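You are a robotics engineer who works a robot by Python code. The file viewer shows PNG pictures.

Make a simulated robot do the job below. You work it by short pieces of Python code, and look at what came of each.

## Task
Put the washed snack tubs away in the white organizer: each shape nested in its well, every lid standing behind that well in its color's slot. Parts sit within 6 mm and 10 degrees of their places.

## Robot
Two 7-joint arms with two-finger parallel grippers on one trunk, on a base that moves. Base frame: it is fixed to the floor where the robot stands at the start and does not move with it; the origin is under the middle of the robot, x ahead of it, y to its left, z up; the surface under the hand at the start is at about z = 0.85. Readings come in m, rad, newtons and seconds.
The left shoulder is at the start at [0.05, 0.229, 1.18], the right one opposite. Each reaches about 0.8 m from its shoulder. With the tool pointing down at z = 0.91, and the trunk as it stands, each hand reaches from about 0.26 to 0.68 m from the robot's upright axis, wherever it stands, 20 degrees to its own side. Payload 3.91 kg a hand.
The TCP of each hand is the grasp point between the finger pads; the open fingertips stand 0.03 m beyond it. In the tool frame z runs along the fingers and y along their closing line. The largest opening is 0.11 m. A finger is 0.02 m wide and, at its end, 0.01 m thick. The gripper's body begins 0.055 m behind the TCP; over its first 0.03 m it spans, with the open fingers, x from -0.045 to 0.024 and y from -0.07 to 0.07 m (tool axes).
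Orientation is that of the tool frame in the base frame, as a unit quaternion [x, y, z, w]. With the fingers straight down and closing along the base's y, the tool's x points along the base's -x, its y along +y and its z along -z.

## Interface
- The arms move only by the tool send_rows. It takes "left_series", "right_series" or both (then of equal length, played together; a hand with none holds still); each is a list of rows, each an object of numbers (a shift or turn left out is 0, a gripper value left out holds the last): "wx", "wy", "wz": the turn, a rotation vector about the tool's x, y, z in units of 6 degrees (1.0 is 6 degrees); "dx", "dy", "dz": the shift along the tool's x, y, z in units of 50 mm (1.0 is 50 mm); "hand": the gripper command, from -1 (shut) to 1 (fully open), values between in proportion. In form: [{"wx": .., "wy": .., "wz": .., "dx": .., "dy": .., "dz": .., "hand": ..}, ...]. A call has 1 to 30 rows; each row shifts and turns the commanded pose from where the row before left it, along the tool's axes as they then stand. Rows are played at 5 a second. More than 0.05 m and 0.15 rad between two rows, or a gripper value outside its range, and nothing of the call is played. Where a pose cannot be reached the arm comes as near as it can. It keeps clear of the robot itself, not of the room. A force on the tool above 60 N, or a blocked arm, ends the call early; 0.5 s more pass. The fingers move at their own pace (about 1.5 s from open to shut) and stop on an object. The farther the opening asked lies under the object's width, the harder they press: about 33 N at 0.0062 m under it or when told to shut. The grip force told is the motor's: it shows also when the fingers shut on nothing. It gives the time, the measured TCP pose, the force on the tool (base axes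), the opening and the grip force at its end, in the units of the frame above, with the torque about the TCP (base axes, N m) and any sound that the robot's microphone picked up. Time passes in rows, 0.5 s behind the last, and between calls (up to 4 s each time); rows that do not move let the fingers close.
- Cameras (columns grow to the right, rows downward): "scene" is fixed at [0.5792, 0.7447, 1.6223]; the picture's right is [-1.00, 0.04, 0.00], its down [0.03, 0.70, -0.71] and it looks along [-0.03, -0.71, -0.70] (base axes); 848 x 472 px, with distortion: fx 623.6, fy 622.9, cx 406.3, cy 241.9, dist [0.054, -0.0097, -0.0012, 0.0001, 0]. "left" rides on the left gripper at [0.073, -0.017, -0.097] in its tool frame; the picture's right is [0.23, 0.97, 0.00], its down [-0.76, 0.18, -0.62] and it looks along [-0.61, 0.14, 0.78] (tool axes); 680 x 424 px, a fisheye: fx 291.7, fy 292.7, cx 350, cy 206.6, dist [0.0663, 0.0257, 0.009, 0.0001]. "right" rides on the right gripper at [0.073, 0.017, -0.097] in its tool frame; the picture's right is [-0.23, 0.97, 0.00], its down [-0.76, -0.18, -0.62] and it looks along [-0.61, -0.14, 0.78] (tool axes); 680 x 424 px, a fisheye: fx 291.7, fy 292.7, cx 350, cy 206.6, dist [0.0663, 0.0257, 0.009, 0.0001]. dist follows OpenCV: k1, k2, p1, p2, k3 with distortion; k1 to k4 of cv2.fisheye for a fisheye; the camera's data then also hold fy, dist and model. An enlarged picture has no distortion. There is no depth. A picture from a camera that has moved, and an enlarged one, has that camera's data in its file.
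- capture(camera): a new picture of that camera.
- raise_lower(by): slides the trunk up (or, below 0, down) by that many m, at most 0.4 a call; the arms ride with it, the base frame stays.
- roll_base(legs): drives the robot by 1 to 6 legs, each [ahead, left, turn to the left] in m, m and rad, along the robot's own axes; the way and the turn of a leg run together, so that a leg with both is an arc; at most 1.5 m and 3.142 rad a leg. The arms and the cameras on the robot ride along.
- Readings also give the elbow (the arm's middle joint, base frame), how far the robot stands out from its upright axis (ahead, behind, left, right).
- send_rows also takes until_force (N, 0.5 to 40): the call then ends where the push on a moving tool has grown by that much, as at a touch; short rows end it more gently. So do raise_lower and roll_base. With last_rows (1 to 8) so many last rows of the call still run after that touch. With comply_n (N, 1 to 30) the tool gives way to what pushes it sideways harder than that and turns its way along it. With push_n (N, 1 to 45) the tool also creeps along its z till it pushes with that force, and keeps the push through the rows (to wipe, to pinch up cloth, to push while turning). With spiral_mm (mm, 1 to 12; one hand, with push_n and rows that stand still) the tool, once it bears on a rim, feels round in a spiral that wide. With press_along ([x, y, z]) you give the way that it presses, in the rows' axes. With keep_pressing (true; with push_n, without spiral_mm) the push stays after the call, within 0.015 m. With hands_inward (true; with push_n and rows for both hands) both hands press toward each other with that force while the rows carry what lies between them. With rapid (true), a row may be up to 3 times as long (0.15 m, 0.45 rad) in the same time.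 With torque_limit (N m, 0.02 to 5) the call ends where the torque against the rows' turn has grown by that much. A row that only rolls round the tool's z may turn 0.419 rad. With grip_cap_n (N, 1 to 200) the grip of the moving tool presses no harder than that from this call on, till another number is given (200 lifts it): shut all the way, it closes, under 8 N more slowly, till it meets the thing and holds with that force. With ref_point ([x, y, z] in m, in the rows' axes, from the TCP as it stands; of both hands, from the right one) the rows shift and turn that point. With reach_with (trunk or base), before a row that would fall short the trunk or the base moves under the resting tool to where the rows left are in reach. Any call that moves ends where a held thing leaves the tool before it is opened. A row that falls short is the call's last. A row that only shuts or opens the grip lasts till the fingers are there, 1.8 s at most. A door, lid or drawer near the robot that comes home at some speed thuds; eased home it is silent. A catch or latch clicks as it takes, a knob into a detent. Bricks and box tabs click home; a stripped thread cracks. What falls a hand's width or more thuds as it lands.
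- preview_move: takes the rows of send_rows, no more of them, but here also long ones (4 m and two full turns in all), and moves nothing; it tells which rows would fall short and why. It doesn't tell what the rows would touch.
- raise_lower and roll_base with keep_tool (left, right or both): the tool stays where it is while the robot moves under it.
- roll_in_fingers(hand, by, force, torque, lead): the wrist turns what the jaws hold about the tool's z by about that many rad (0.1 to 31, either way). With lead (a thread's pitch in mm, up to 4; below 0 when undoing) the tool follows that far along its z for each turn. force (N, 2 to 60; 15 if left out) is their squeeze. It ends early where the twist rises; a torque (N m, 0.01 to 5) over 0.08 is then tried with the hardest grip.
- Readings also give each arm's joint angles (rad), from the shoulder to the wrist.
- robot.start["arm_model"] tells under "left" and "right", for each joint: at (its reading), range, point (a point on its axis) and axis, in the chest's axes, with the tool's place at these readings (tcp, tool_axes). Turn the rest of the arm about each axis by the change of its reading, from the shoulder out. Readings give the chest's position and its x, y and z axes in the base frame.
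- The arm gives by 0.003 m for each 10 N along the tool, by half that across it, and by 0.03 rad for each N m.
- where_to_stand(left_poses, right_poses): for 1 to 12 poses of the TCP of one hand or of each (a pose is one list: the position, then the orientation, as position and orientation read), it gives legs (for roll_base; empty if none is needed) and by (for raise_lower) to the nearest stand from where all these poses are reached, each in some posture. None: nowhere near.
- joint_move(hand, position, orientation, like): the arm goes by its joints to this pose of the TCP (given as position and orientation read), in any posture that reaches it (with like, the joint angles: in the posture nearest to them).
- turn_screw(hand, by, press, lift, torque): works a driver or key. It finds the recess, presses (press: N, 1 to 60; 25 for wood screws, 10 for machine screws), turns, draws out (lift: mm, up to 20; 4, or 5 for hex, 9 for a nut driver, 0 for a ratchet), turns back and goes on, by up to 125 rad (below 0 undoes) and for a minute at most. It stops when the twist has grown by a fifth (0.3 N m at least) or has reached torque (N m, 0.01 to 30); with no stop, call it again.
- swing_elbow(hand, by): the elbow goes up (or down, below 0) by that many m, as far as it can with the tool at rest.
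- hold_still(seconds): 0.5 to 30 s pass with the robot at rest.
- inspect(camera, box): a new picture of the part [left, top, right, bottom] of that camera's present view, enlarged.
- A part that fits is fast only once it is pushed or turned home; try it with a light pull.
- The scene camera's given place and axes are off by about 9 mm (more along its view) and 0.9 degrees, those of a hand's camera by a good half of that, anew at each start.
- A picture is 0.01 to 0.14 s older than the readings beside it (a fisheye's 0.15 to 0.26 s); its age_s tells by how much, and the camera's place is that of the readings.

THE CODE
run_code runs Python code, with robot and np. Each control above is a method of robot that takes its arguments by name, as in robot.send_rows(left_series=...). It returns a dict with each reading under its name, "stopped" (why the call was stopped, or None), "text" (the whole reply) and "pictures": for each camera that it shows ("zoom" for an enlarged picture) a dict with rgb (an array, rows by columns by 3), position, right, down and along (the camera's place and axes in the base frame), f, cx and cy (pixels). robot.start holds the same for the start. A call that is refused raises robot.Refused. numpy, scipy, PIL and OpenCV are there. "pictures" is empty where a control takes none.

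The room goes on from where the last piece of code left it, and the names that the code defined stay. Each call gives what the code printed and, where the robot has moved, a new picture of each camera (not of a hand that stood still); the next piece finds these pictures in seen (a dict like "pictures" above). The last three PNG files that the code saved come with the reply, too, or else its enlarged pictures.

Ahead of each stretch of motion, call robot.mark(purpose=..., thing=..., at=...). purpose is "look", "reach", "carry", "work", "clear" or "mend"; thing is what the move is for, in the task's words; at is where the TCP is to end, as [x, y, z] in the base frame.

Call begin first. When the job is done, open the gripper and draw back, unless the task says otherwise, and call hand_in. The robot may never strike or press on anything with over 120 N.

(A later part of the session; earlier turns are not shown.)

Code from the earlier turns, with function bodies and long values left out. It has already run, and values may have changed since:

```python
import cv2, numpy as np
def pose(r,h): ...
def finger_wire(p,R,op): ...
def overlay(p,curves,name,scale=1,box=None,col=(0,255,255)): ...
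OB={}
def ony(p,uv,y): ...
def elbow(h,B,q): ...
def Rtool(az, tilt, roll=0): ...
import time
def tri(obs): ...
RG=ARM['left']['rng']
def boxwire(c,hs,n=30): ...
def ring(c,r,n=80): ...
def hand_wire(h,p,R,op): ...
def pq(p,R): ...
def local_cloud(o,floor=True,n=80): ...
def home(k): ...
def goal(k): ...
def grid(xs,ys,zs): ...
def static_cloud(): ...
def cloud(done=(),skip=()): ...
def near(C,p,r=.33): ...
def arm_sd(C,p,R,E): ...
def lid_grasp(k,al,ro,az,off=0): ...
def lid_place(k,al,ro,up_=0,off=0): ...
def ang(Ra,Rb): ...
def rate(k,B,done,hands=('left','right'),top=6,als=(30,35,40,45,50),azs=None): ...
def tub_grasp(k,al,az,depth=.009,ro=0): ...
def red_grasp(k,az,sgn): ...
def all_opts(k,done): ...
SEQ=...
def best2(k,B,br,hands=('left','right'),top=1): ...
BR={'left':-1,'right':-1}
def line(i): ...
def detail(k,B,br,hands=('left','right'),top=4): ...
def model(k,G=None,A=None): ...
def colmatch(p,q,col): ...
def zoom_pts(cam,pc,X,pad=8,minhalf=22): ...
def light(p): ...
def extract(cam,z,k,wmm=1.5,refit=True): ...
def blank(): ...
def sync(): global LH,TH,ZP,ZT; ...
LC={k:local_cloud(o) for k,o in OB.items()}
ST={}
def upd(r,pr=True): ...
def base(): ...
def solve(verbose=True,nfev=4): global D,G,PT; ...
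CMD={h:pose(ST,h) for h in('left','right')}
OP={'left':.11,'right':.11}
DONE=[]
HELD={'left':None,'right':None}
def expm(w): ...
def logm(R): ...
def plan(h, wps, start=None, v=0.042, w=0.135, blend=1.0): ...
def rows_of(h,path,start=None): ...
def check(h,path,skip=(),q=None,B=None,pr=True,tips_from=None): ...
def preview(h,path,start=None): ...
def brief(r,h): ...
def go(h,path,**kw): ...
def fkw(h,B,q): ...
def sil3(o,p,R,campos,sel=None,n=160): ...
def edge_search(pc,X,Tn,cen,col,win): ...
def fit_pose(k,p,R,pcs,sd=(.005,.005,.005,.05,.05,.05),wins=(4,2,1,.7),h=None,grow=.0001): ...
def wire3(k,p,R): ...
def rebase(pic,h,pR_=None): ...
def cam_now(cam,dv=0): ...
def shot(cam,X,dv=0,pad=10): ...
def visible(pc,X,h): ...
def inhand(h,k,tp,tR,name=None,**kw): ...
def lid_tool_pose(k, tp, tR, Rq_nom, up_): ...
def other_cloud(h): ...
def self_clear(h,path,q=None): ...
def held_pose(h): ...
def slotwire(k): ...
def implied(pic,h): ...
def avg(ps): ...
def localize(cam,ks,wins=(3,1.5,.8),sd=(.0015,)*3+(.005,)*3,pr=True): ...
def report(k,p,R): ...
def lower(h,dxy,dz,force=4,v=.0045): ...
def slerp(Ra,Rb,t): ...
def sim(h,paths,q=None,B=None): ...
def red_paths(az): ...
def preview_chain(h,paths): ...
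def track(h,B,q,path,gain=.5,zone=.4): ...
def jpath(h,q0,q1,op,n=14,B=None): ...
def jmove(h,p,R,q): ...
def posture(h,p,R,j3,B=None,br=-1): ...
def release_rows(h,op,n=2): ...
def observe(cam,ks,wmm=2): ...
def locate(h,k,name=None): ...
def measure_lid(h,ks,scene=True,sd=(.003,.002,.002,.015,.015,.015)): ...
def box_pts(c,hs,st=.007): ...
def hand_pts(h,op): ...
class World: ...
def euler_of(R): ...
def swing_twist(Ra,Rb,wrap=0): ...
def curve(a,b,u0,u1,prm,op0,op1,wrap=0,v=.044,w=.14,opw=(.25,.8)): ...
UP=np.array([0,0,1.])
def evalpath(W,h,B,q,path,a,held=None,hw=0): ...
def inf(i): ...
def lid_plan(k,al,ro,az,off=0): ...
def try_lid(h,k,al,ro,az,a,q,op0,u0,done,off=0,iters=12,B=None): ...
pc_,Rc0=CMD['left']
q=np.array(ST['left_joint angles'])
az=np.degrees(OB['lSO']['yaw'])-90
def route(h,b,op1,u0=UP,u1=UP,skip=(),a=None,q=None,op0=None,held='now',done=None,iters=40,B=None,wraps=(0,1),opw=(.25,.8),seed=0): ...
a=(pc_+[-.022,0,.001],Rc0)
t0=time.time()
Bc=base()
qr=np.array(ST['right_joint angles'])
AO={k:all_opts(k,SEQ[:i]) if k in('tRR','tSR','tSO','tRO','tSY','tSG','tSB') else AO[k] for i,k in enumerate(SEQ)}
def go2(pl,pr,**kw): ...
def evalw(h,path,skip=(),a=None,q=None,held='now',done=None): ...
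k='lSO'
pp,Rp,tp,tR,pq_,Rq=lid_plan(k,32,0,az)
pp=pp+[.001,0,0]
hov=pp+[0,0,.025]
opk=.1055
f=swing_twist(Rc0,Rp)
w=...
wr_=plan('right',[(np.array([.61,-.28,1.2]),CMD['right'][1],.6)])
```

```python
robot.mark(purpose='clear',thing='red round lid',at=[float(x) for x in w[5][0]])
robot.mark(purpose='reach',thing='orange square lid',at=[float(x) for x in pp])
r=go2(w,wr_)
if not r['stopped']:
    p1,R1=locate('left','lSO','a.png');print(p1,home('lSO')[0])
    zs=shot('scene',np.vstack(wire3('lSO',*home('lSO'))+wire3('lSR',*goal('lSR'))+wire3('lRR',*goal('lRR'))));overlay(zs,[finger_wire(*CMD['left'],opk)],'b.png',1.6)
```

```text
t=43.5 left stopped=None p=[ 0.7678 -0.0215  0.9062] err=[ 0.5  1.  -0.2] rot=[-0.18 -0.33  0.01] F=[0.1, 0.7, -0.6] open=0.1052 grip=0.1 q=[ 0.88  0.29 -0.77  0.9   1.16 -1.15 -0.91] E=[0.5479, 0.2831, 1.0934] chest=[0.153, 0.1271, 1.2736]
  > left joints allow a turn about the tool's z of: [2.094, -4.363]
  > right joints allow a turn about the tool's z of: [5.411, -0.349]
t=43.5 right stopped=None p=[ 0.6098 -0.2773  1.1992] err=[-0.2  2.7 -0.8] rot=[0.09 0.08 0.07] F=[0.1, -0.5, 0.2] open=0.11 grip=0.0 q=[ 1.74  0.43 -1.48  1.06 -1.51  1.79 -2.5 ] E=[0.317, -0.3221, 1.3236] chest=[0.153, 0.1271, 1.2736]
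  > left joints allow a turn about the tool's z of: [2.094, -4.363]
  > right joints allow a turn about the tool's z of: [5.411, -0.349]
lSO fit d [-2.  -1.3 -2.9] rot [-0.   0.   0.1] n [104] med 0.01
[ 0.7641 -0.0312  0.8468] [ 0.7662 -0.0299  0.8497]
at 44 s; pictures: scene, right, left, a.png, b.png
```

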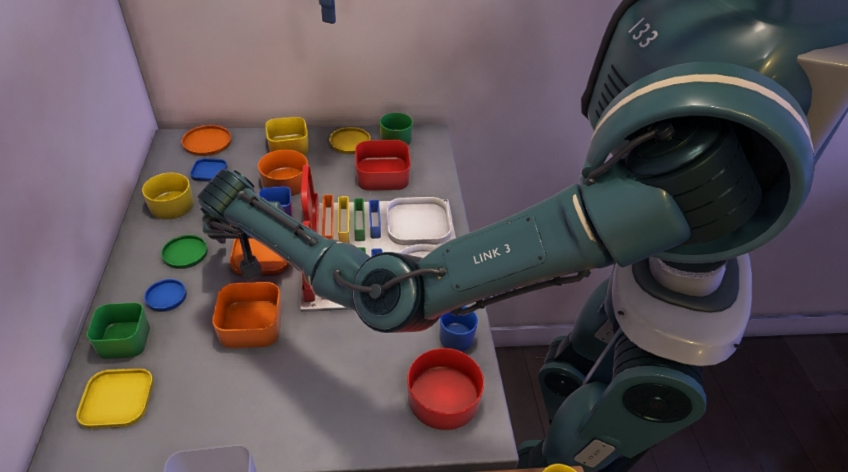

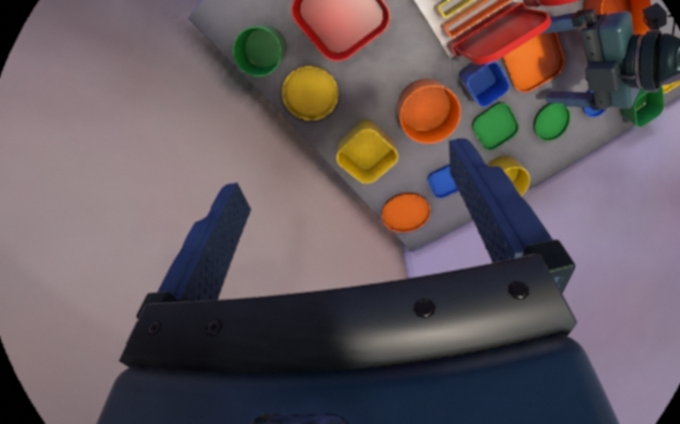

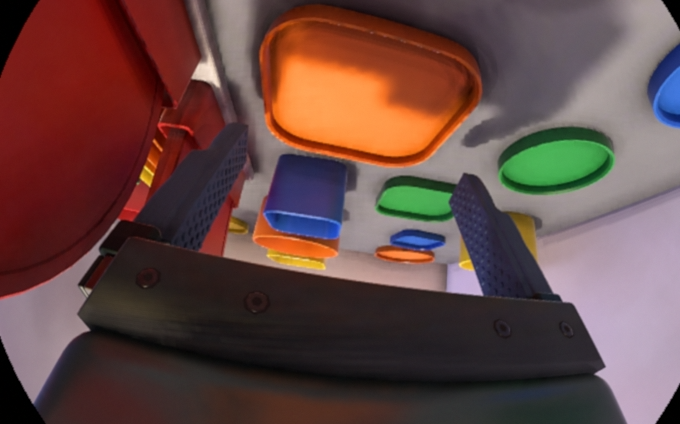

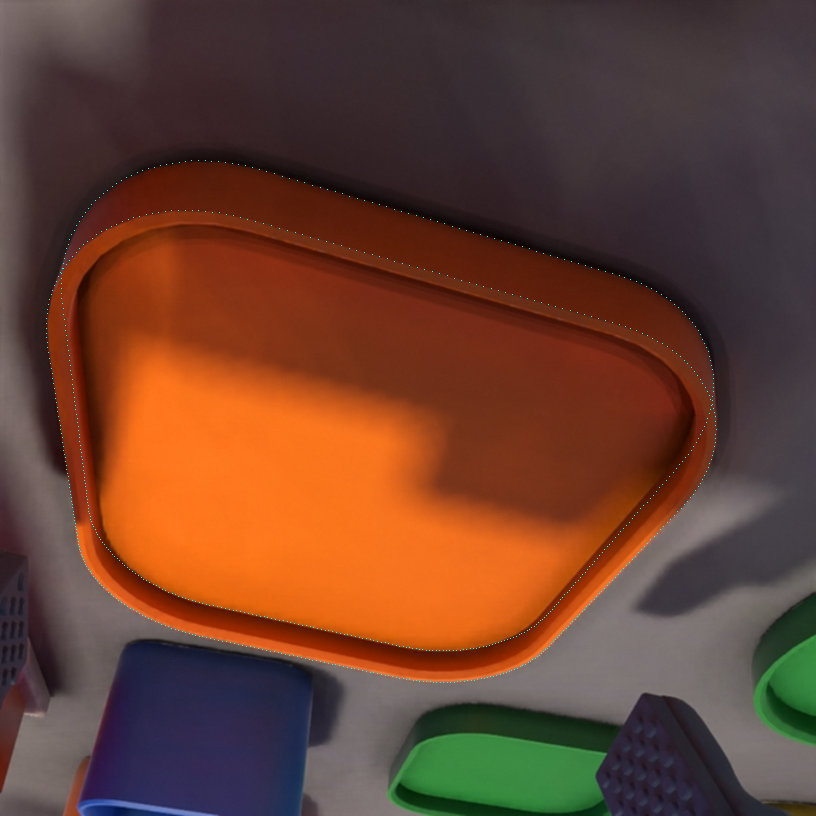

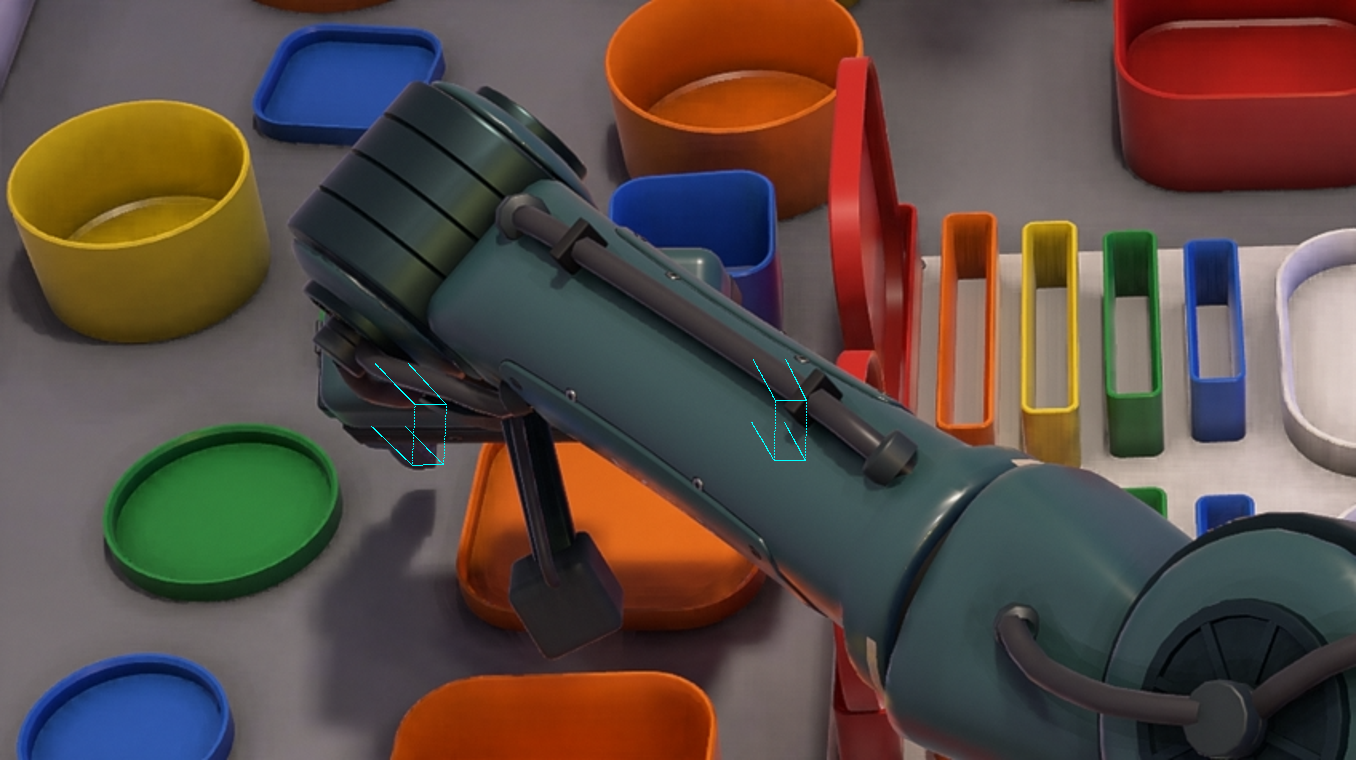

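```python
fit_pose.__defaults__=((.005,.005,.005,.05,.05,.05),(4,2,1,.7),None,-.0002)
p1,R1=locate('left','lSO');print(p1)
pg,Rg=goal('lRR');z=shot('left',np.vstack(wire3('lRR',pg,Rg))[::1]);
zs=shot('scene',np.array([[.66,.0,.95],[.70,.08,.97],[.68,-.14,.97]]))
def xz_at(pc,uv,y): return ony(pc,[uv],y)[0]
overlay(zs,wire3('lRR',pg,Rg)+wire3('lSR',*goal('lSR')),'a.png',2,box=(250,0,600,475))
pc=cam_now('left');overlay(pc,wire3('lRR',pg,Rg)+[hand_wire('left',*CMD['left'],.1052)],'b.png',3,box=(0,0,300,424))
```

```text
lSO fit d [-2.1 -0.5 -2.2] rot [-0.   0.   0.1] n [107] med 0.02
[ 0.764  -0.0304  0.8474]
at 44 s; pictures: a.png, b.png
```

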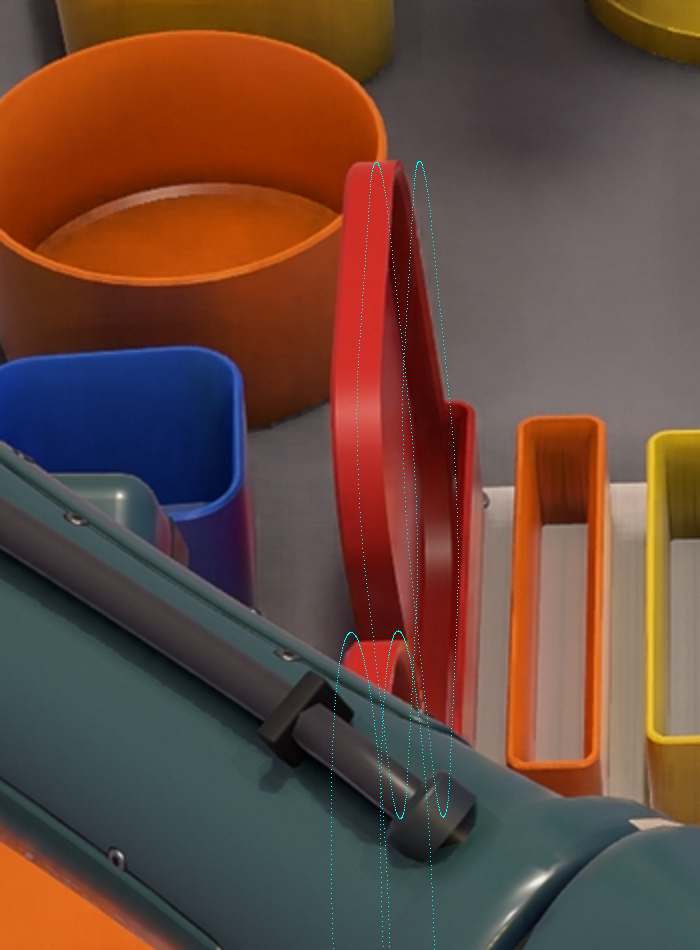

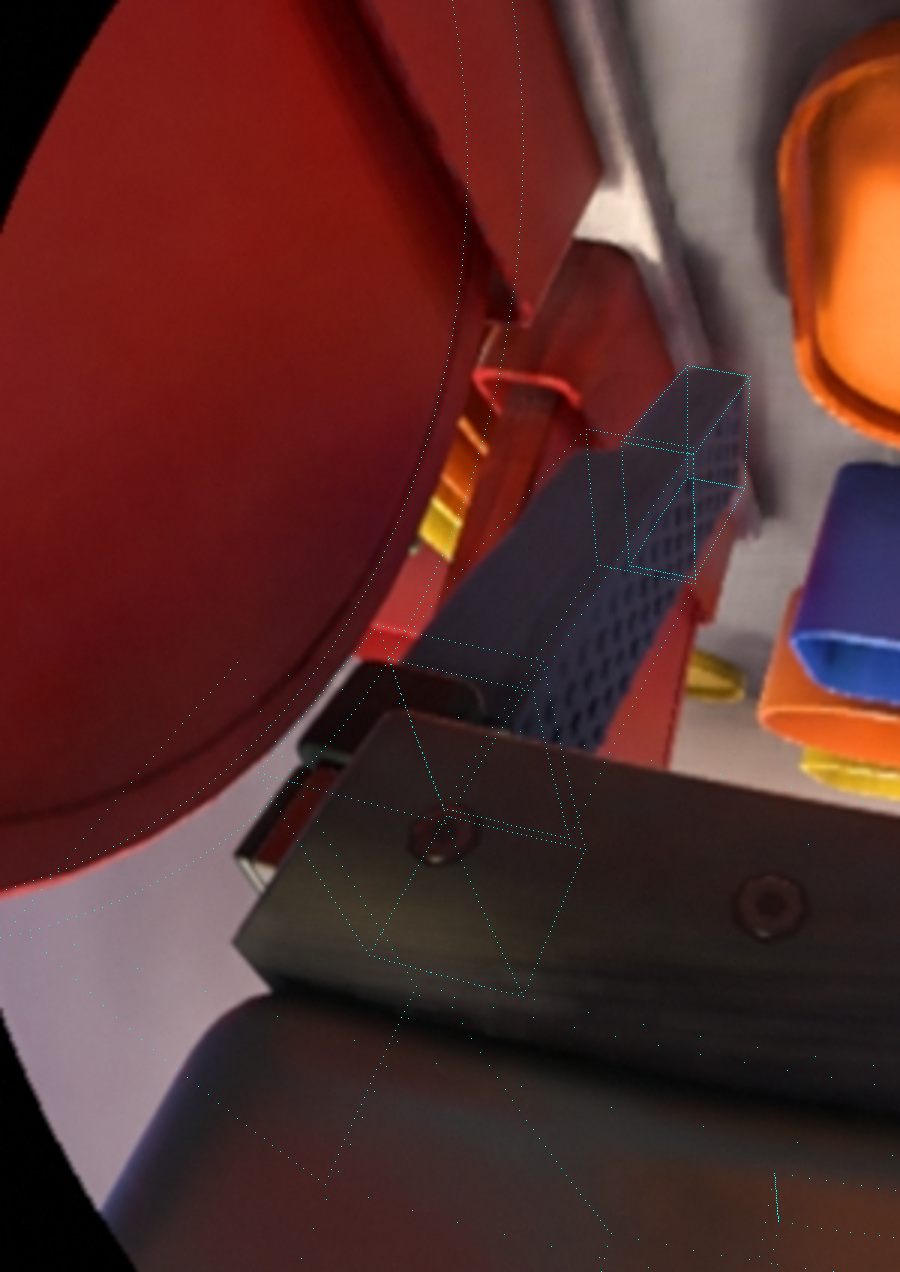

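```python
pp=pp+[-.0025,0,0];path=plan('left',[(pp+[0,0,.002],Rp,.3)]);r=go('left',path,until_force=4)
def vrow(h,dz,**kw):
    d=CMD[h][1].T@np.array([0,0,dz])/.05;return dict(dx=float(d[0]),dy=float(d[1]),dz=float(d[2]),**kw)
if not r['stopped']:
    r=upd(robot.send_rows(left_series=[vrow('left',-.001)]*7,until_force=2.5),False);brief(r,'left')
    p_,R_=pose(r,'left');print('lowest finger corner',(p_+Rp@np.array([.01,0,.03]))[2])
```

```text
t=44.9 left stopped=None p=[ 0.7649 -0.0209  0.8845] err=[0.1 1.6 1.1] rot=[-0.18 -0.33  0.01] F=[0.8, 0.9, 0.1] open=0.1052 grip=0.0 q=[ 0.87  0.26 -0.77  0.84  1.16 -1.11 -0.95] E=[0.5423, 0.2729, 1.0866] chest=[0.1531, 0.127, 1.2736]
  > left joints allow a turn about the tool's z of: [2.094, -4.189]
t=46.6 left stopped=stopped in row 6 (left hand): the force on the tool changed by as much as was asked; the commanded pose now lies on the row's line, as far along as the tool got p=[ 0.7651 -0.0229  0.8811] err=[ 0.3 -0.4 -2.3] rot=[-0.18 -0.33  0.01] F=[0.0, 0.4, 0.3] open=0.1052 grip=0.0 q=[ 0.86  0.26 -0.77  0.84  1.16 -1.11 -0.96] E=[0.5422, 0.2757, 1.0861] chest=[0.1529, 0.1271, 1.2736]
  > left joints allow a turn about the tool's z of: [2.094, -4.189]
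  > stopped in row 6 (left hand): the force on the tool changed by as much as was asked; the commanded pose now lies on the row's line, as far along as the tool got
lowest finger corner 0.8503593644729752
at 47 s; pictures: scene, left
```

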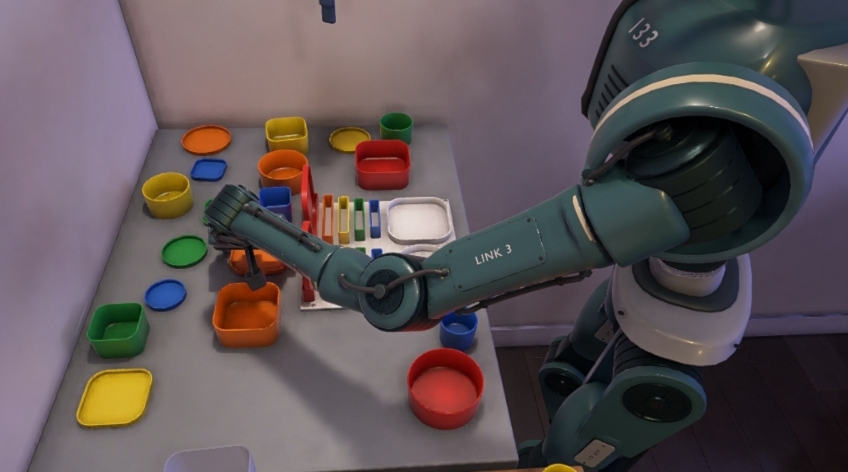

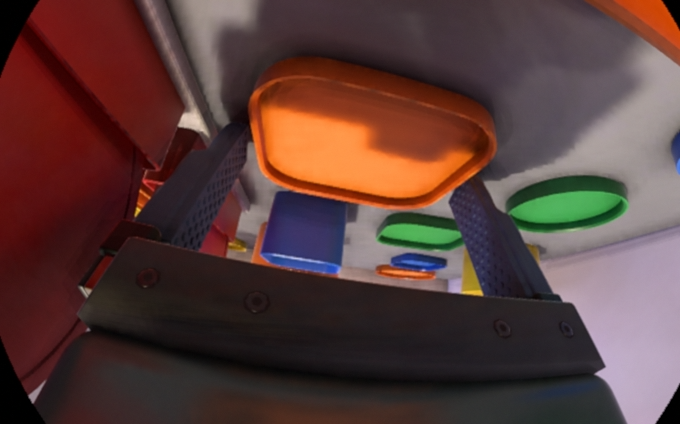

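```python
CMD['left']=(np.array([pp[0],pp[1],.8807+.0008]),Rp)
r=upd(robot.send_rows(left_series=[vrow('left',.0008),dict(hand=.5),dict(hand=.5),dict(hand=.5)]),False);OP['left']=.0825;brief(r,'left')
pt=CMD['left'][0];p0,R0_=home(k);tp=Rp.T@(p0-pt);tp[1]=0;tR=Rp.T@R0_;print(tp*1000)
tpm,tRm=inhand('left',k,tp,tR,'a.png',wins=(3,2,1,.7),sd=(.003,.003,.003,.01,.01,.01));print('world diff',(Rp@(tpm-tp)*1000).round(1))
HELD['left']=(k,tp,tR,OB[k]['w']);pq_,Rq=lid_tool_pose(k,tp,tR,Rtool(.7,58,180),.036);f=swing_twist(Rp,Rq);print(pq_)
path=plan('left',[(pt+[.006,0,.075],Rp,.8),(pt+[.012,0,.135],f(.2)),(np.array([.70,-.06,1.065]),f(.72)),(pq_+[-.008,0,.105],f(.97)),(pq_+[-.004,0,.05],Rq),(pq_,Rq,.6)])
i=evalw('left',path)
```

```text
t=47.7 left stopped=None p=[ 0.7651 -0.0214  0.8815] err=[ 0.3  1.1 -0. ] rot=[-0.18 -0.33  0.01] F=[-0.1, -0.1, -0.9] open=0.0971 grip=33.1 q=[ 0.87  0.26 -0.77  0.83  1.16 -1.11 -0.96] E=[0.5433, 0.2735, 1.0881] chest=[0.1531, 0.1271, 1.2736]
  > left joints allow a turn about the tool's z of: [2.094, -4.189]
[10.5935  0.     30.8917]
lSO fit d [ 0.4 -1.5  0.5] rot [-0.1  0.5 -0.1] n [89] med 0.13
in tool frame [ 9.1  0.4 31.2] axis [-0.529  0.008 -0.849] xaxis [0.002 1.    0.008]
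world diff [ 0.3 -1.5  0.5]
[ 0.626  -0.088   0.9479]
n=24 pen=0.1 clr=[8.0, 4.0, 101.0] mg=0.17 q4=0.83 ey=0.183 q=[1.17, 0.01, -1.83, 1.4, 0.28, -1.7, -1.11]
   hand [10, 11, 14, 19, 25, 31, 35, 34, 33, 34, 36, 39, 40, 40, 40, 40, 40, 40, 40, 40, 31, 16, 14, 14]
   held [7, 18, 25, 33, 35, 37, 38, 35, 30, 27, 24, 23, 24, 27, 29, 28, 27, 27, 28, 19, 16, 14, 13, 9]
at 48 s; pictures: scene, left, a.png
```

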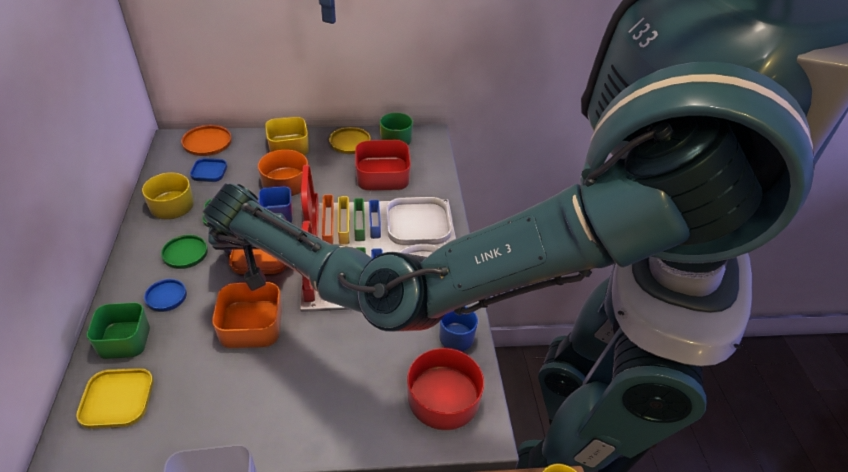

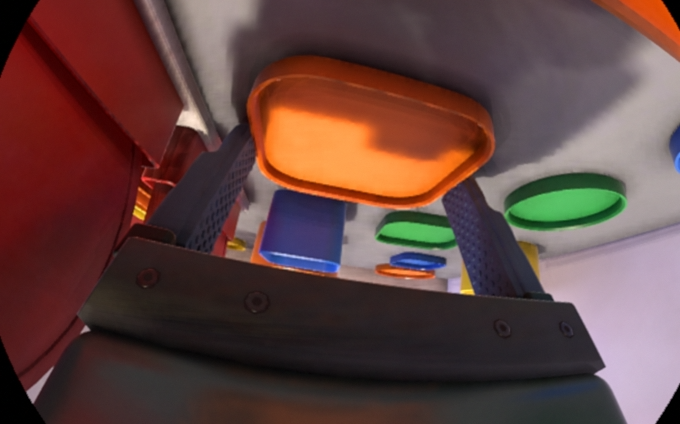

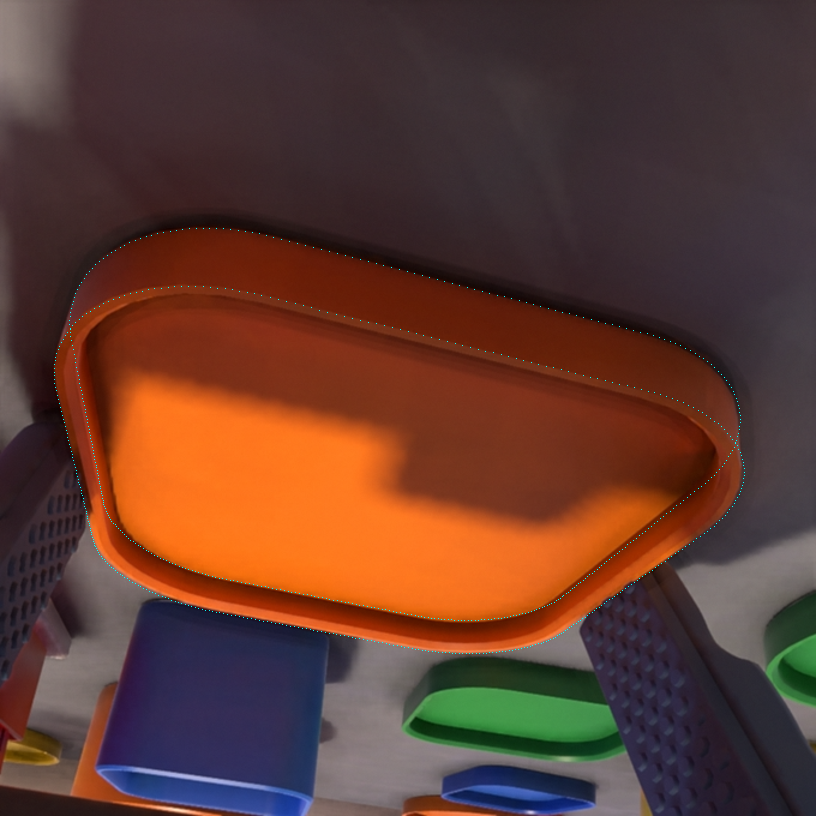

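```python
if preview_chain('left',[path]):
    robot.mark(purpose='carry',thing='orange square lid',at=[float(a) for a in pq_-[0,0,.036]]);r=go('left',path)
    if not r['stopped']: c,n=measure_lid('left',['sSO','sSY','sSG','sSB','sRO','sRY','sRG'],scene=False)
```

```text
preview: every row is in reach 
t=53.0 left stopped=None p=[ 0.6261 -0.0883  0.9479] err=[ 0.1 -0.3 -0. ] rot=[-0.25  0.36  0.21] F=[-0.6, -0.3, -0.7] open=0.0971 grip=32.8 q=[ 1.12  0.02 -1.77  1.4   0.22 -1.72 -1.15] E=[0.54, 0.1895, 1.1335] chest=[0.1544, 0.1269, 1.2718]
  > left joints allow a turn about the tool's z of: [2.269, -4.014]
localize left [-0.3 -0.6 -0.3] [ 0.33 -0.4   0.34] [72, 160, 7, 0, 88, 84, 26] med 0.08
by grasp: lSO centre off [-0.1 -0.4 36.2] bottom x off -0.3 yaw 0.1 lean 0.3 spin -0.5
lSO fit d [-0.1 -0.1 -1.6] rot [0.2 0.  0.1] n [43] med 0.03
lSO centre off [-0.2 -0.6 34.6] bottom x off -0.5 yaw 0.2 lean 0.3 spin -0.4
at 53 s; pictures: scene, left, a.png
```

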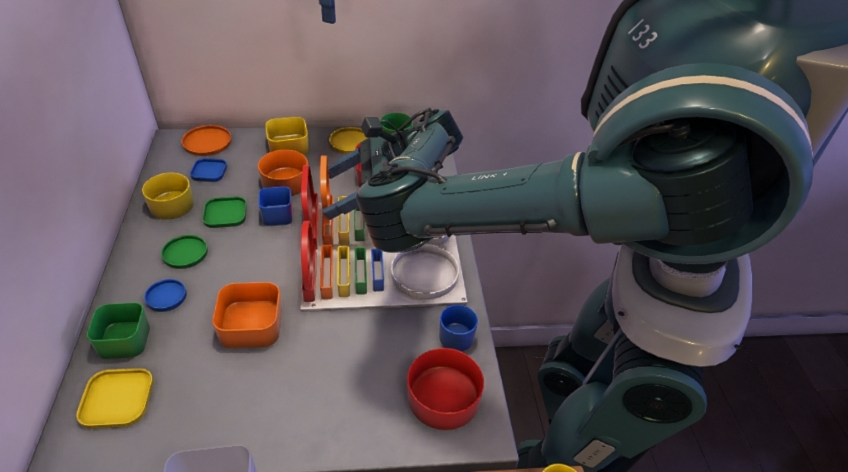

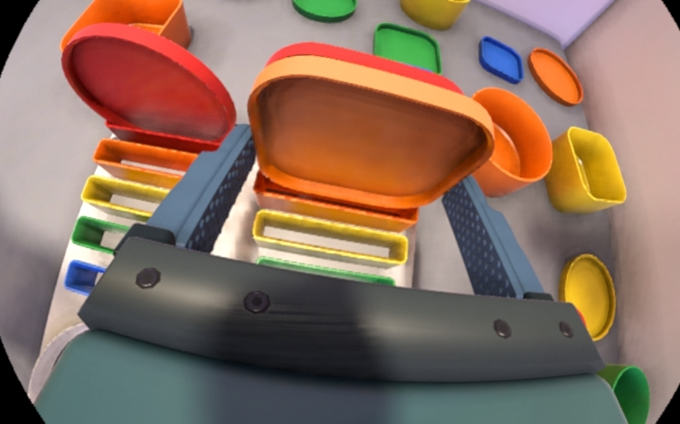

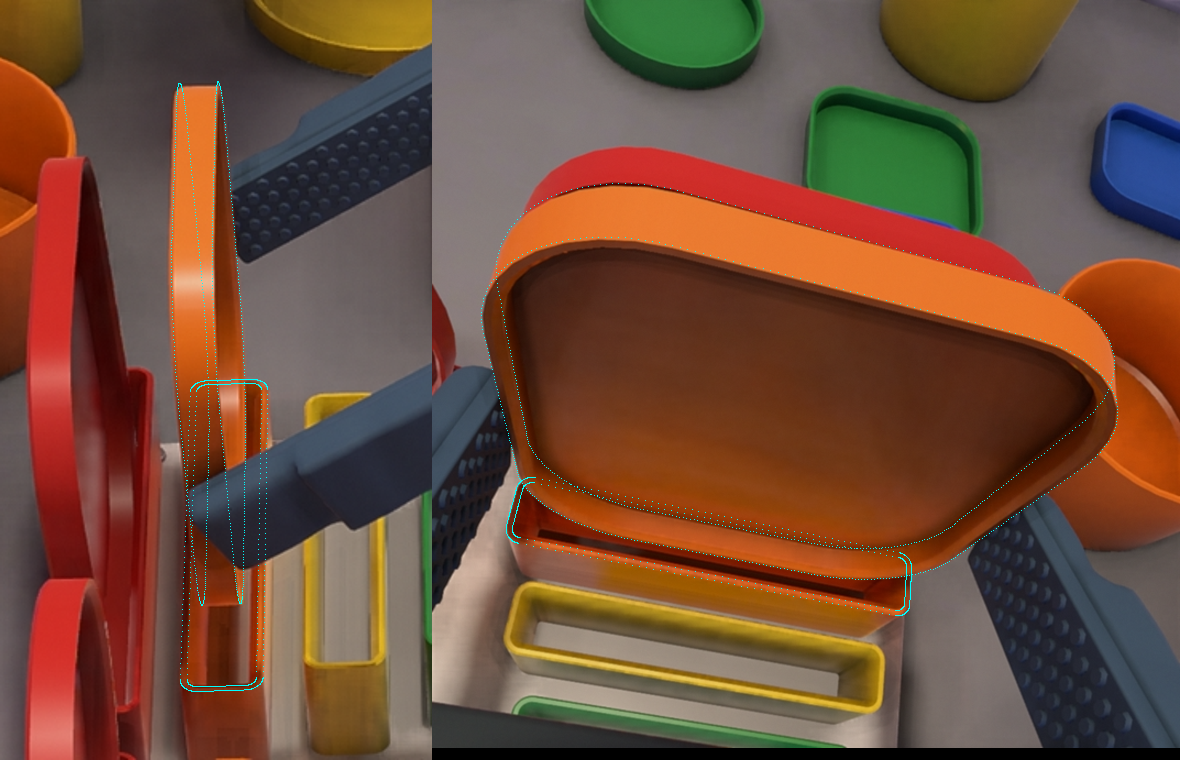

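```python
def max_lower(h,want,need=.003):
    W=World(h,[HELD[h][0]]);p,R=CMD[h];dz=want
    while W.clr(p-[0,0,dz],R,HELD[h][3])[0]<need or W.clr(p-[0,0,dz],R,min(.11,HELD[h][3]+.008))[0]<need: dz-=.0005
    return dz
dz=max_lower('left',c[2]-.001);print(dz)
r=lower('left',[-c[0],-c[1]],dz)
def retreat_wps(a,op,back=.012,rise=.07): p,R=a;return [(p+[-back*.3,0,.02],R,.55,op),(p+[-back,0,rise],R,.9,op)]
def to_pick(h,a,op0,hov,Rp,op1,wrap,zc=1.03,via=None,rise=.06,pre=.05,lid=True):
    f=swing_twist(a[1],Rp,wrap);p1_=a[0]+[-.01,0,rise];p2_=hov+[0,0,pre];pm=(p1_+p2_)/2 if via is None else np.r_[via,0];pm[2]=zc
    pa=p1_+(pm-p1_)*.3;pa[2]=p1_[2]+(zc-p1_[2])*.8;pb=p2_+(pm-p2_)*.35;pb[2]=p2_[2]+(zc-p2_[2])*.75
    sv=OP[h];OP[h]=op0
    path=plan(h,[(a[0]+[-.003,0,.02],a[1],.6,op0),(p1_,f(.03),.9,op0),(pa,f(.22),1,op0),(pm,f(.5),1,(op0+op1)/2),(pb,f(.8),1,op1),(p2_,Rp,1,op1),(hov,Rp,.7,op1)],start=a);OP[h]=sv;return path
def to_slot(h,a,op,pq_,Rq,wrap,zc=1.055,via=None,rise=.06,pre=.095,fm=.55):
    f=swing_twist(a[1],Rq,wrap);p1_=a[0]+[0,0,rise];p2_=pq_+[-.006,0,pre];pm=(p1_+p2_)/2 if via is None else np.r_[via,0];pm[2]=zc
    pa=p1_+(pm-p1_)*.35;pa[2]=p1_[2]+(zc-p1_[2])*.7
    sv=OP[h];OP[h]=op
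    path=plan(h,[(p1_,a[1],.8),(pa,f(fm*.4)),(pm,f(fm)),(p2_,f(.96)),(pq_+[-.003,0,pre*.45],Rq),(pq_,Rq,.6)],start=a);OP[h]=sv;return path
def ev(h,path,a,q,skip=(),held=None,done=None,B=None):
    W=World(h,list(skip)+([held[0]] if held else []),done);hp=(LC[held[0]]@held[2].T+held[1]) if held else None
    return evalpath(W,h,B or base(),q,path,a,hp,held[3] if held else 0)
def best_of(cands,h,a,q,**kw):
    rs=[(ev(h,p,a,q,**kw),p,t) for t,p in cands];(pen,i),p,t=min(rs,key=lambda x:x[0][0]+.4*len(x[1]));i['opt']=t;return p,i
def try_lid(h,k,al,ro,az,a,q,op0,done,off=0,B=None):
    B=B or base();pp,Rp,tp,tR,pq_,Rq=lid_plan(k,al,ro,az,off);op=min(.11,OB[k]['w']+.010);hov=pp+[0,0,.022]
    ws=lambda Ra,Rb:(0,1) if ang(Ra,Rb)>125 else (0,)
    p1_,i1=best_of([((w_,zc),to_pick(h,a,op0,hov,Rp,op,w_,zc)) for w_ in ws(a[1],Rp) for zc in(1.02,1.06)],h,a,q,done=done,B=B);q2=track(h,B,i1['q'],[(pp,Rp,0)])[-1][0]
    p2_,i2=best_of([((w_,zc),to_slot(h,(pp,Rp),0,pq_,Rq,w_,zc)) for w_ in ws(Rp,Rq) for zc in(1.04,1.07)],h,(pp,Rp),q2,held=(k,tp,tR,OB[k]['w']),done=done,B=B)
    W=World(h,[k],done);print(k,(al,ro,round(az)),'pick clr',round(W.clr(pp,Rp,op,elbow(h,B,q2))[0]*1000),'\n  ',inf(i1),'\n  ',inf(i2));return (pq_-[0,0,.03],Rq),i2['q']
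q=np.array(ST['left_joint angles']);dn=DONE+['lSO']
for al,ro in((45,180),(50,180),(45,0)): out=try_lid('left','lSY',al,ro,.1,CMD['left'],q,.106,dn)
```

```text
0.033649356608631886
t=55.0 left stopped=None p=[ 0.6246 -0.0881  0.9153] err=[-1.6 -0.6  1. ] rot=[-0.25  0.36  0.21] F=[-0.7, 0.0, -0.2] open=0.0971 grip=32.9 q=[ 1.07  0.   -1.8   1.31  0.18 -1.66 -1.12] E=[0.532, 0.1858, 1.1199] chest=[0.1545, 0.1269, 1.2718]
  > left joints allow a turn about the tool's z of: [2.269, -4.014]
lSY (45, 180, 0) pick clr 5 
   n=19 pen=43.8 clr=[3.0, 40.0, 139.0] mg=0.21 q4=1.06 ey=0.185 q=[1.16, 0.78, -1.68, 1.06, 0.6, -0.66, -1.78] opt=(0, 1.06) 
   n=30 pen=9.7 clr=[7.0, 4.0, 125.0] mg=0.03 q4=1.01 ey=0.199 q=[0.77, 0.01, -1.24, 1.48, -0.06, -1.77, 1.56] opt=(1, 1.07)
lSY (50, 180, 0) pick clr 5 
   n=19 pen=43.3 clr=[3.0, 40.0, 140.0] mg=0.21 q4=1.1 ey=0.185 q=[1.15, 0.79, -1.72, 1.1, 0.4, -0.66, -1.58] opt=(0, 1.06) 
   n=30 pen=11.0 clr=[7.0, 4.0, 121.0] mg=0.03 q4=1.06 ey=0.199 q=[0.82, 0.03, -1.24, 1.48, 0.07, -1.77, 1.57] opt=(1, 1.07)
lSY (45, 0, 0) pick clr 5 
   n=29 pen=30.5 clr=[3.0, 40.0, 136.0] mg=0.18 q4=1.06 ey=0.185 q=[0.68, 0.61, -0.63, 1.06, 0.29, -0.85, 0.8] opt=(0, 1.06) 
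   n=30 pen=2.5 clr=[7.0, 4.0, 119.0] mg=0.19 q4=1.01 ey=0.181 q=[1.27, 0.03, -1.85, 1.48, 0.58, -1.63, -1.07] opt=(0, 1.07)
at 55 s; pictures: scene, left
```

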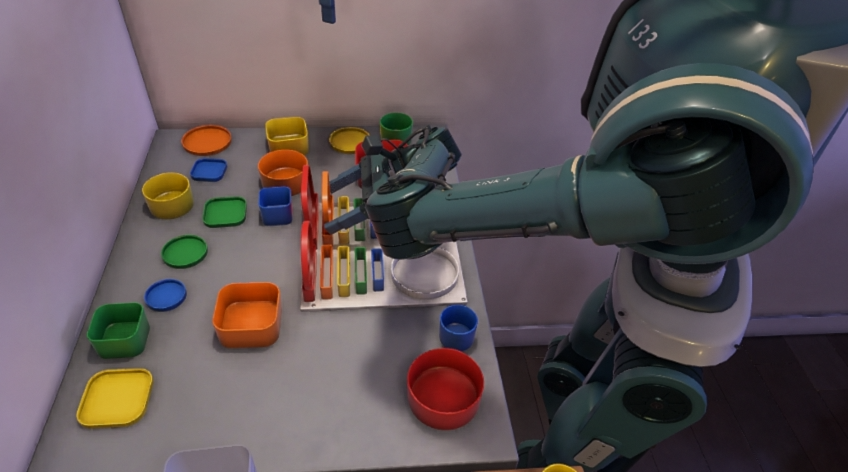

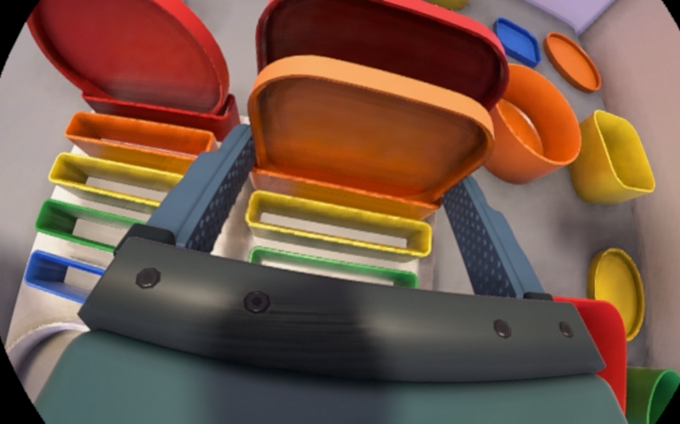

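```python
def to_pick(h,a,op0,hov,Rp,op1,wrap,zc=1.03,via=None,rise=.07,pre=.05,back=.022):
    f=swing_twist(a[1],Rp,wrap);p1_=a[0]+[-back,0,rise];p2_=hov+[0,0,pre];pm=(p1_+p2_)/2 if via is None else np.r_[via,0];pm[2]=zc
    pa=p1_+(pm-p1_)*.3;pa[2]=p1_[2]+(zc-p1_[2])*.8;pb=p2_+(pm-p2_)*.35;pb[2]=p2_[2]+(zc-p2_[2])*.75
    sv=OP[h];OP[h]=op0
    path=plan(h,[(a[0]+[-back*.7,0,.018],a[1],.6,op0),(p1_,f(.03),.9,op0),(pa,f(.22),1,op0),(pm,f(.5),1,(op0+op1)/2),(pb,f(.8),1,op1),(p2_,Rp,1,op1),(hov,Rp,.7,op1)],start=a);OP[h]=sv;return path
k='lSY';pp,Rp,tp,tR,pq_,Rq=lid_plan(k,48,180,.1);op=OB[k]['w']+.010;hov=pp+[0,0,.022]
HELD['left']=None;DONE.append('lSO')
path1=to_pick('left',CMD['left'],.106,hov,Rp,op,0,1.05);i1=evalw('left',path1);q2=track('left',base(),i1['q'],[(pp,Rp,0)])[-1][0]
for via,fm,zc in((None,.55,1.06),((.78,.10),.55,1.04),((.72,.14),.6,1.05),((.70,.05),.75,1.05),((.82,.05),.5,1.05),((.74,.0),.8,1.05)):
    p2_=to_slot('left',(pp,Rp),0,pq_,Rq,1,zc,via,fm=fm,pre=.08);pen,i=ev('left',p2_,(pp,Rp),q2,held=(k,tp,tR,OB[k]['w']));tr=np.array([t[0] for t in track('left',base(),q2,p2_)])
    print(via,fm,inf(i),np.minimum(tr-RG[:,0],RG[:,1]-tr).min(0).round(2))
```

```text
n=19 pen=14.7 clr=[3.0, 40.0, 144.0] mg=0.18 q4=1.09 ey=0.184 q=[1.16, 0.79, -1.72, 1.09, 0.49, -0.65, -1.65]
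   hand [3, 3, 13, 21, 32, 40, 40, 40, 40, 40, 40, 40, 40, 40, 40, 32, 10, 9, 7]
None 0.55 n=29 pen=113.7 clr=[7.0, 4.0, 127.0] mg=0.06 q4=1.04 ey=0.201 q=[0.78, 0.02, -1.22, 1.48, -0.01, -1.77, 1.54] [1.71 0.41 0.85 0.71 2.3  0.06 1.34]
(0.78, 0.1) 0.55 n=29 pen=232.8 clr=[7.0, 4.0, 128.0] mg=0.06 q4=1.04 ey=0.2 q=[0.76, 0.01, -1.2, 1.48, -0.03, -1.77, 1.52] [1.73 0.41 0.85 0.73 2.31 0.06 1.34]
(0.72, 0.14) 0.6 n=29 pen=159.7 clr=[7.0, 4.0, 132.0] mg=0.05 q4=1.04 ey=0.202 q=[0.81, 0.03, -1.26, 1.48, 0.04, -1.77, 1.58] [1.73 0.43 0.85 0.47 2.32 0.05 1.34]
(0.7, 0.05) 0.75 n=29 pen=70.7 clr=[7.0, 4.0, 131.0] mg=0.06 q4=1.04 ey=0.201 q=[0.77, 0.01, -1.21, 1.48, -0.02, -1.77, 1.54] [1.74 0.41 0.85 0.63 2.33 0.06 1.34]
(0.82, 0.05) 0.5 n=29 pen=272.9 clr=[7.0, 4.0, 123.0] mg=0.06 q4=1.04 ey=0.199 q=[0.74, 0.0, -1.17, 1.48, -0.06, -1.77, 1.5] [1.7  0.4  0.85 0.87 2.29 0.06 1.34]
(0.74, 0.0) 0.8 n=30 pen=132.8 clr=[7.0, 4.0, 125.0] mg=0.07 q4=1.04 ey=0.2 q=[0.74, 0.0, -1.18, 1.48, -0.06, -1.77, 1.5] [1.74 0.4  0.85 0.87 2.33 0.07 1.34]
at 55 s; pictures: none, as the robot has not moved
```

```python
for al in(38,42): out=try_lid('left','lSY',al,0,.1,CMD['left'],q,.106,DONE)
def start_lid(h,k,al,ro,az,op_rel,wrap,zc,via=None,extra=.010,off=0,run=True,maxpen=25,last=None,**kw):
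    global JOB
    pp,Rp,tp,tR,pq_,Rq=lid_plan(k,al,ro,az,off);op=min(.11,OB[k]['w']+extra);hov=pp+[0,0,.022];JOB=dict(h=h,k=k,al=al,ro=ro,az=az,pp=pp,Rp=Rp,op=op,off=off)
    path=release_rows(h,op_rel)+to_pick(h,CMD[h],op_rel,hov,Rp,op,wrap,zc,via,**kw);i=evalw(h,path)
    if run and i['pen']<maxpen and preview_chain(h,[path]):
        robot.mark(purpose='clear',thing=last or 'lid',at=[float(x) for x in path[4][0]])
        n=(len(path)+1)//2 if len(path)>30 else 0
        robot.mark(purpose='reach',thing=NAME[k],at=[float(x) for x in pp]);r=go(h,path)
        if not r['stopped']:
            p1,R1=locate(h,k,'a.png');print('seen',p1,'mapped',home(k)[0]);JOB['seen']=(p1,R1)
NAME={k:{'R':'red','O':'orange','Y':'yellow','G':'green','B':'blue'}[k[2]]+{'R':' round','S':' square'}[k[1]]+{'l':' lid','t':' tub'}[k[0]] for k in OB}
start_lid('left','lSY',42,0,.1,.106,0,1.06,run=False)
```

```text
lSY (38, 0, 0) pick clr 5 
   n=29 pen=14.4 clr=[3.0, 40.0, 133.0] mg=0.15 q4=0.97 ey=0.184 q=[0.75, 0.58, -0.62, 0.97, 0.42, -0.93, 0.66] opt=(0, 1.06) 
   n=30 pen=1.4 clr=[7.0, 4.0, 124.0] mg=0.15 q4=0.92 ey=0.17 q=[1.26, -0.01, -1.91, 1.46, 0.49, -1.68, -1.01] opt=(0, 1.07)
lSY (42, 0, 0) pick clr 5 
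   n=29 pen=14.6 clr=[3.0, 40.0, 134.0] mg=0.14 q4=1.03 ey=0.184 q=[0.71, 0.6, -0.63, 1.03, 0.35, -0.88, 0.74] opt=(0, 1.06) 
   n=30 pen=2.0 clr=[7.0, 4.0, 121.0] mg=0.17 q4=0.98 ey=0.176 q=[1.27, 0.01, -1.88, 1.47, 0.55, -1.65, -1.04] opt=(0, 1.07)
n=31 pen=14.6 clr=[3.0, 40.0, 134.0] mg=0.15 q4=1.03 ey=0.184 q=[0.71, 0.6, -0.63, 1.03, 0.35, -0.88, 0.75]
   hand [3, 3, 3, 3, 15, 27, 35, 37, 35, 31, 24, 21, 20, 26, 38, 40, 40, 40, 40, 40, 40, 40, 40, 40, 40, 40, 40, 29, 11, 8, 6]
at 55 s; pictures: none, as the robot has not moved
```

```python
release_rows.__defaults__=(1,)
start_lid('left','lSY',42,0,.1,.106,0,1.06,last='orange square lid')
```

```text
n=30 pen=14.6 clr=[3.0, 40.0, 134.0] mg=0.14 q4=1.03 ey=0.184 q=[0.71, 0.6, -0.63, 1.03, 0.35, -0.88, 0.74]
   hand [3, 3, 3, 15, 27, 35, 37, 35, 31, 24, 21, 20, 26, 38, 40, 40, 40, 40, 40, 40, 40, 40, 40, 40, 40, 40, 29, 11, 8, 6]
preview: every row is in reach 
t=61.6 left stopped=None p=[0.9189 0.2468 0.9019] err=[-0.4  1.6  0.2] rot=[ 0.07 -0.09  0.05] F=[-0.5, 0.5, 0.0] open=0.0969 grip=0.1 q=[ 0.66  0.55 -0.49  1.02  0.28 -0.9   0.66] E=[0.5234, 0.3798, 1.0728] chest=[0.1549, 0.1284, 1.2753]
  > left joints allow a turn about the tool's z of: [4.712, -4.538]
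lSY fit d [-1.  -0.4 -3.6] rot [ 0.  -0.2  0.1] n [117] med 0.08
seen [0.931  0.2449 0.8461] mapped [0.932  0.2452 0.8497]
at 62 s; pictures: scene, left, a.png
```

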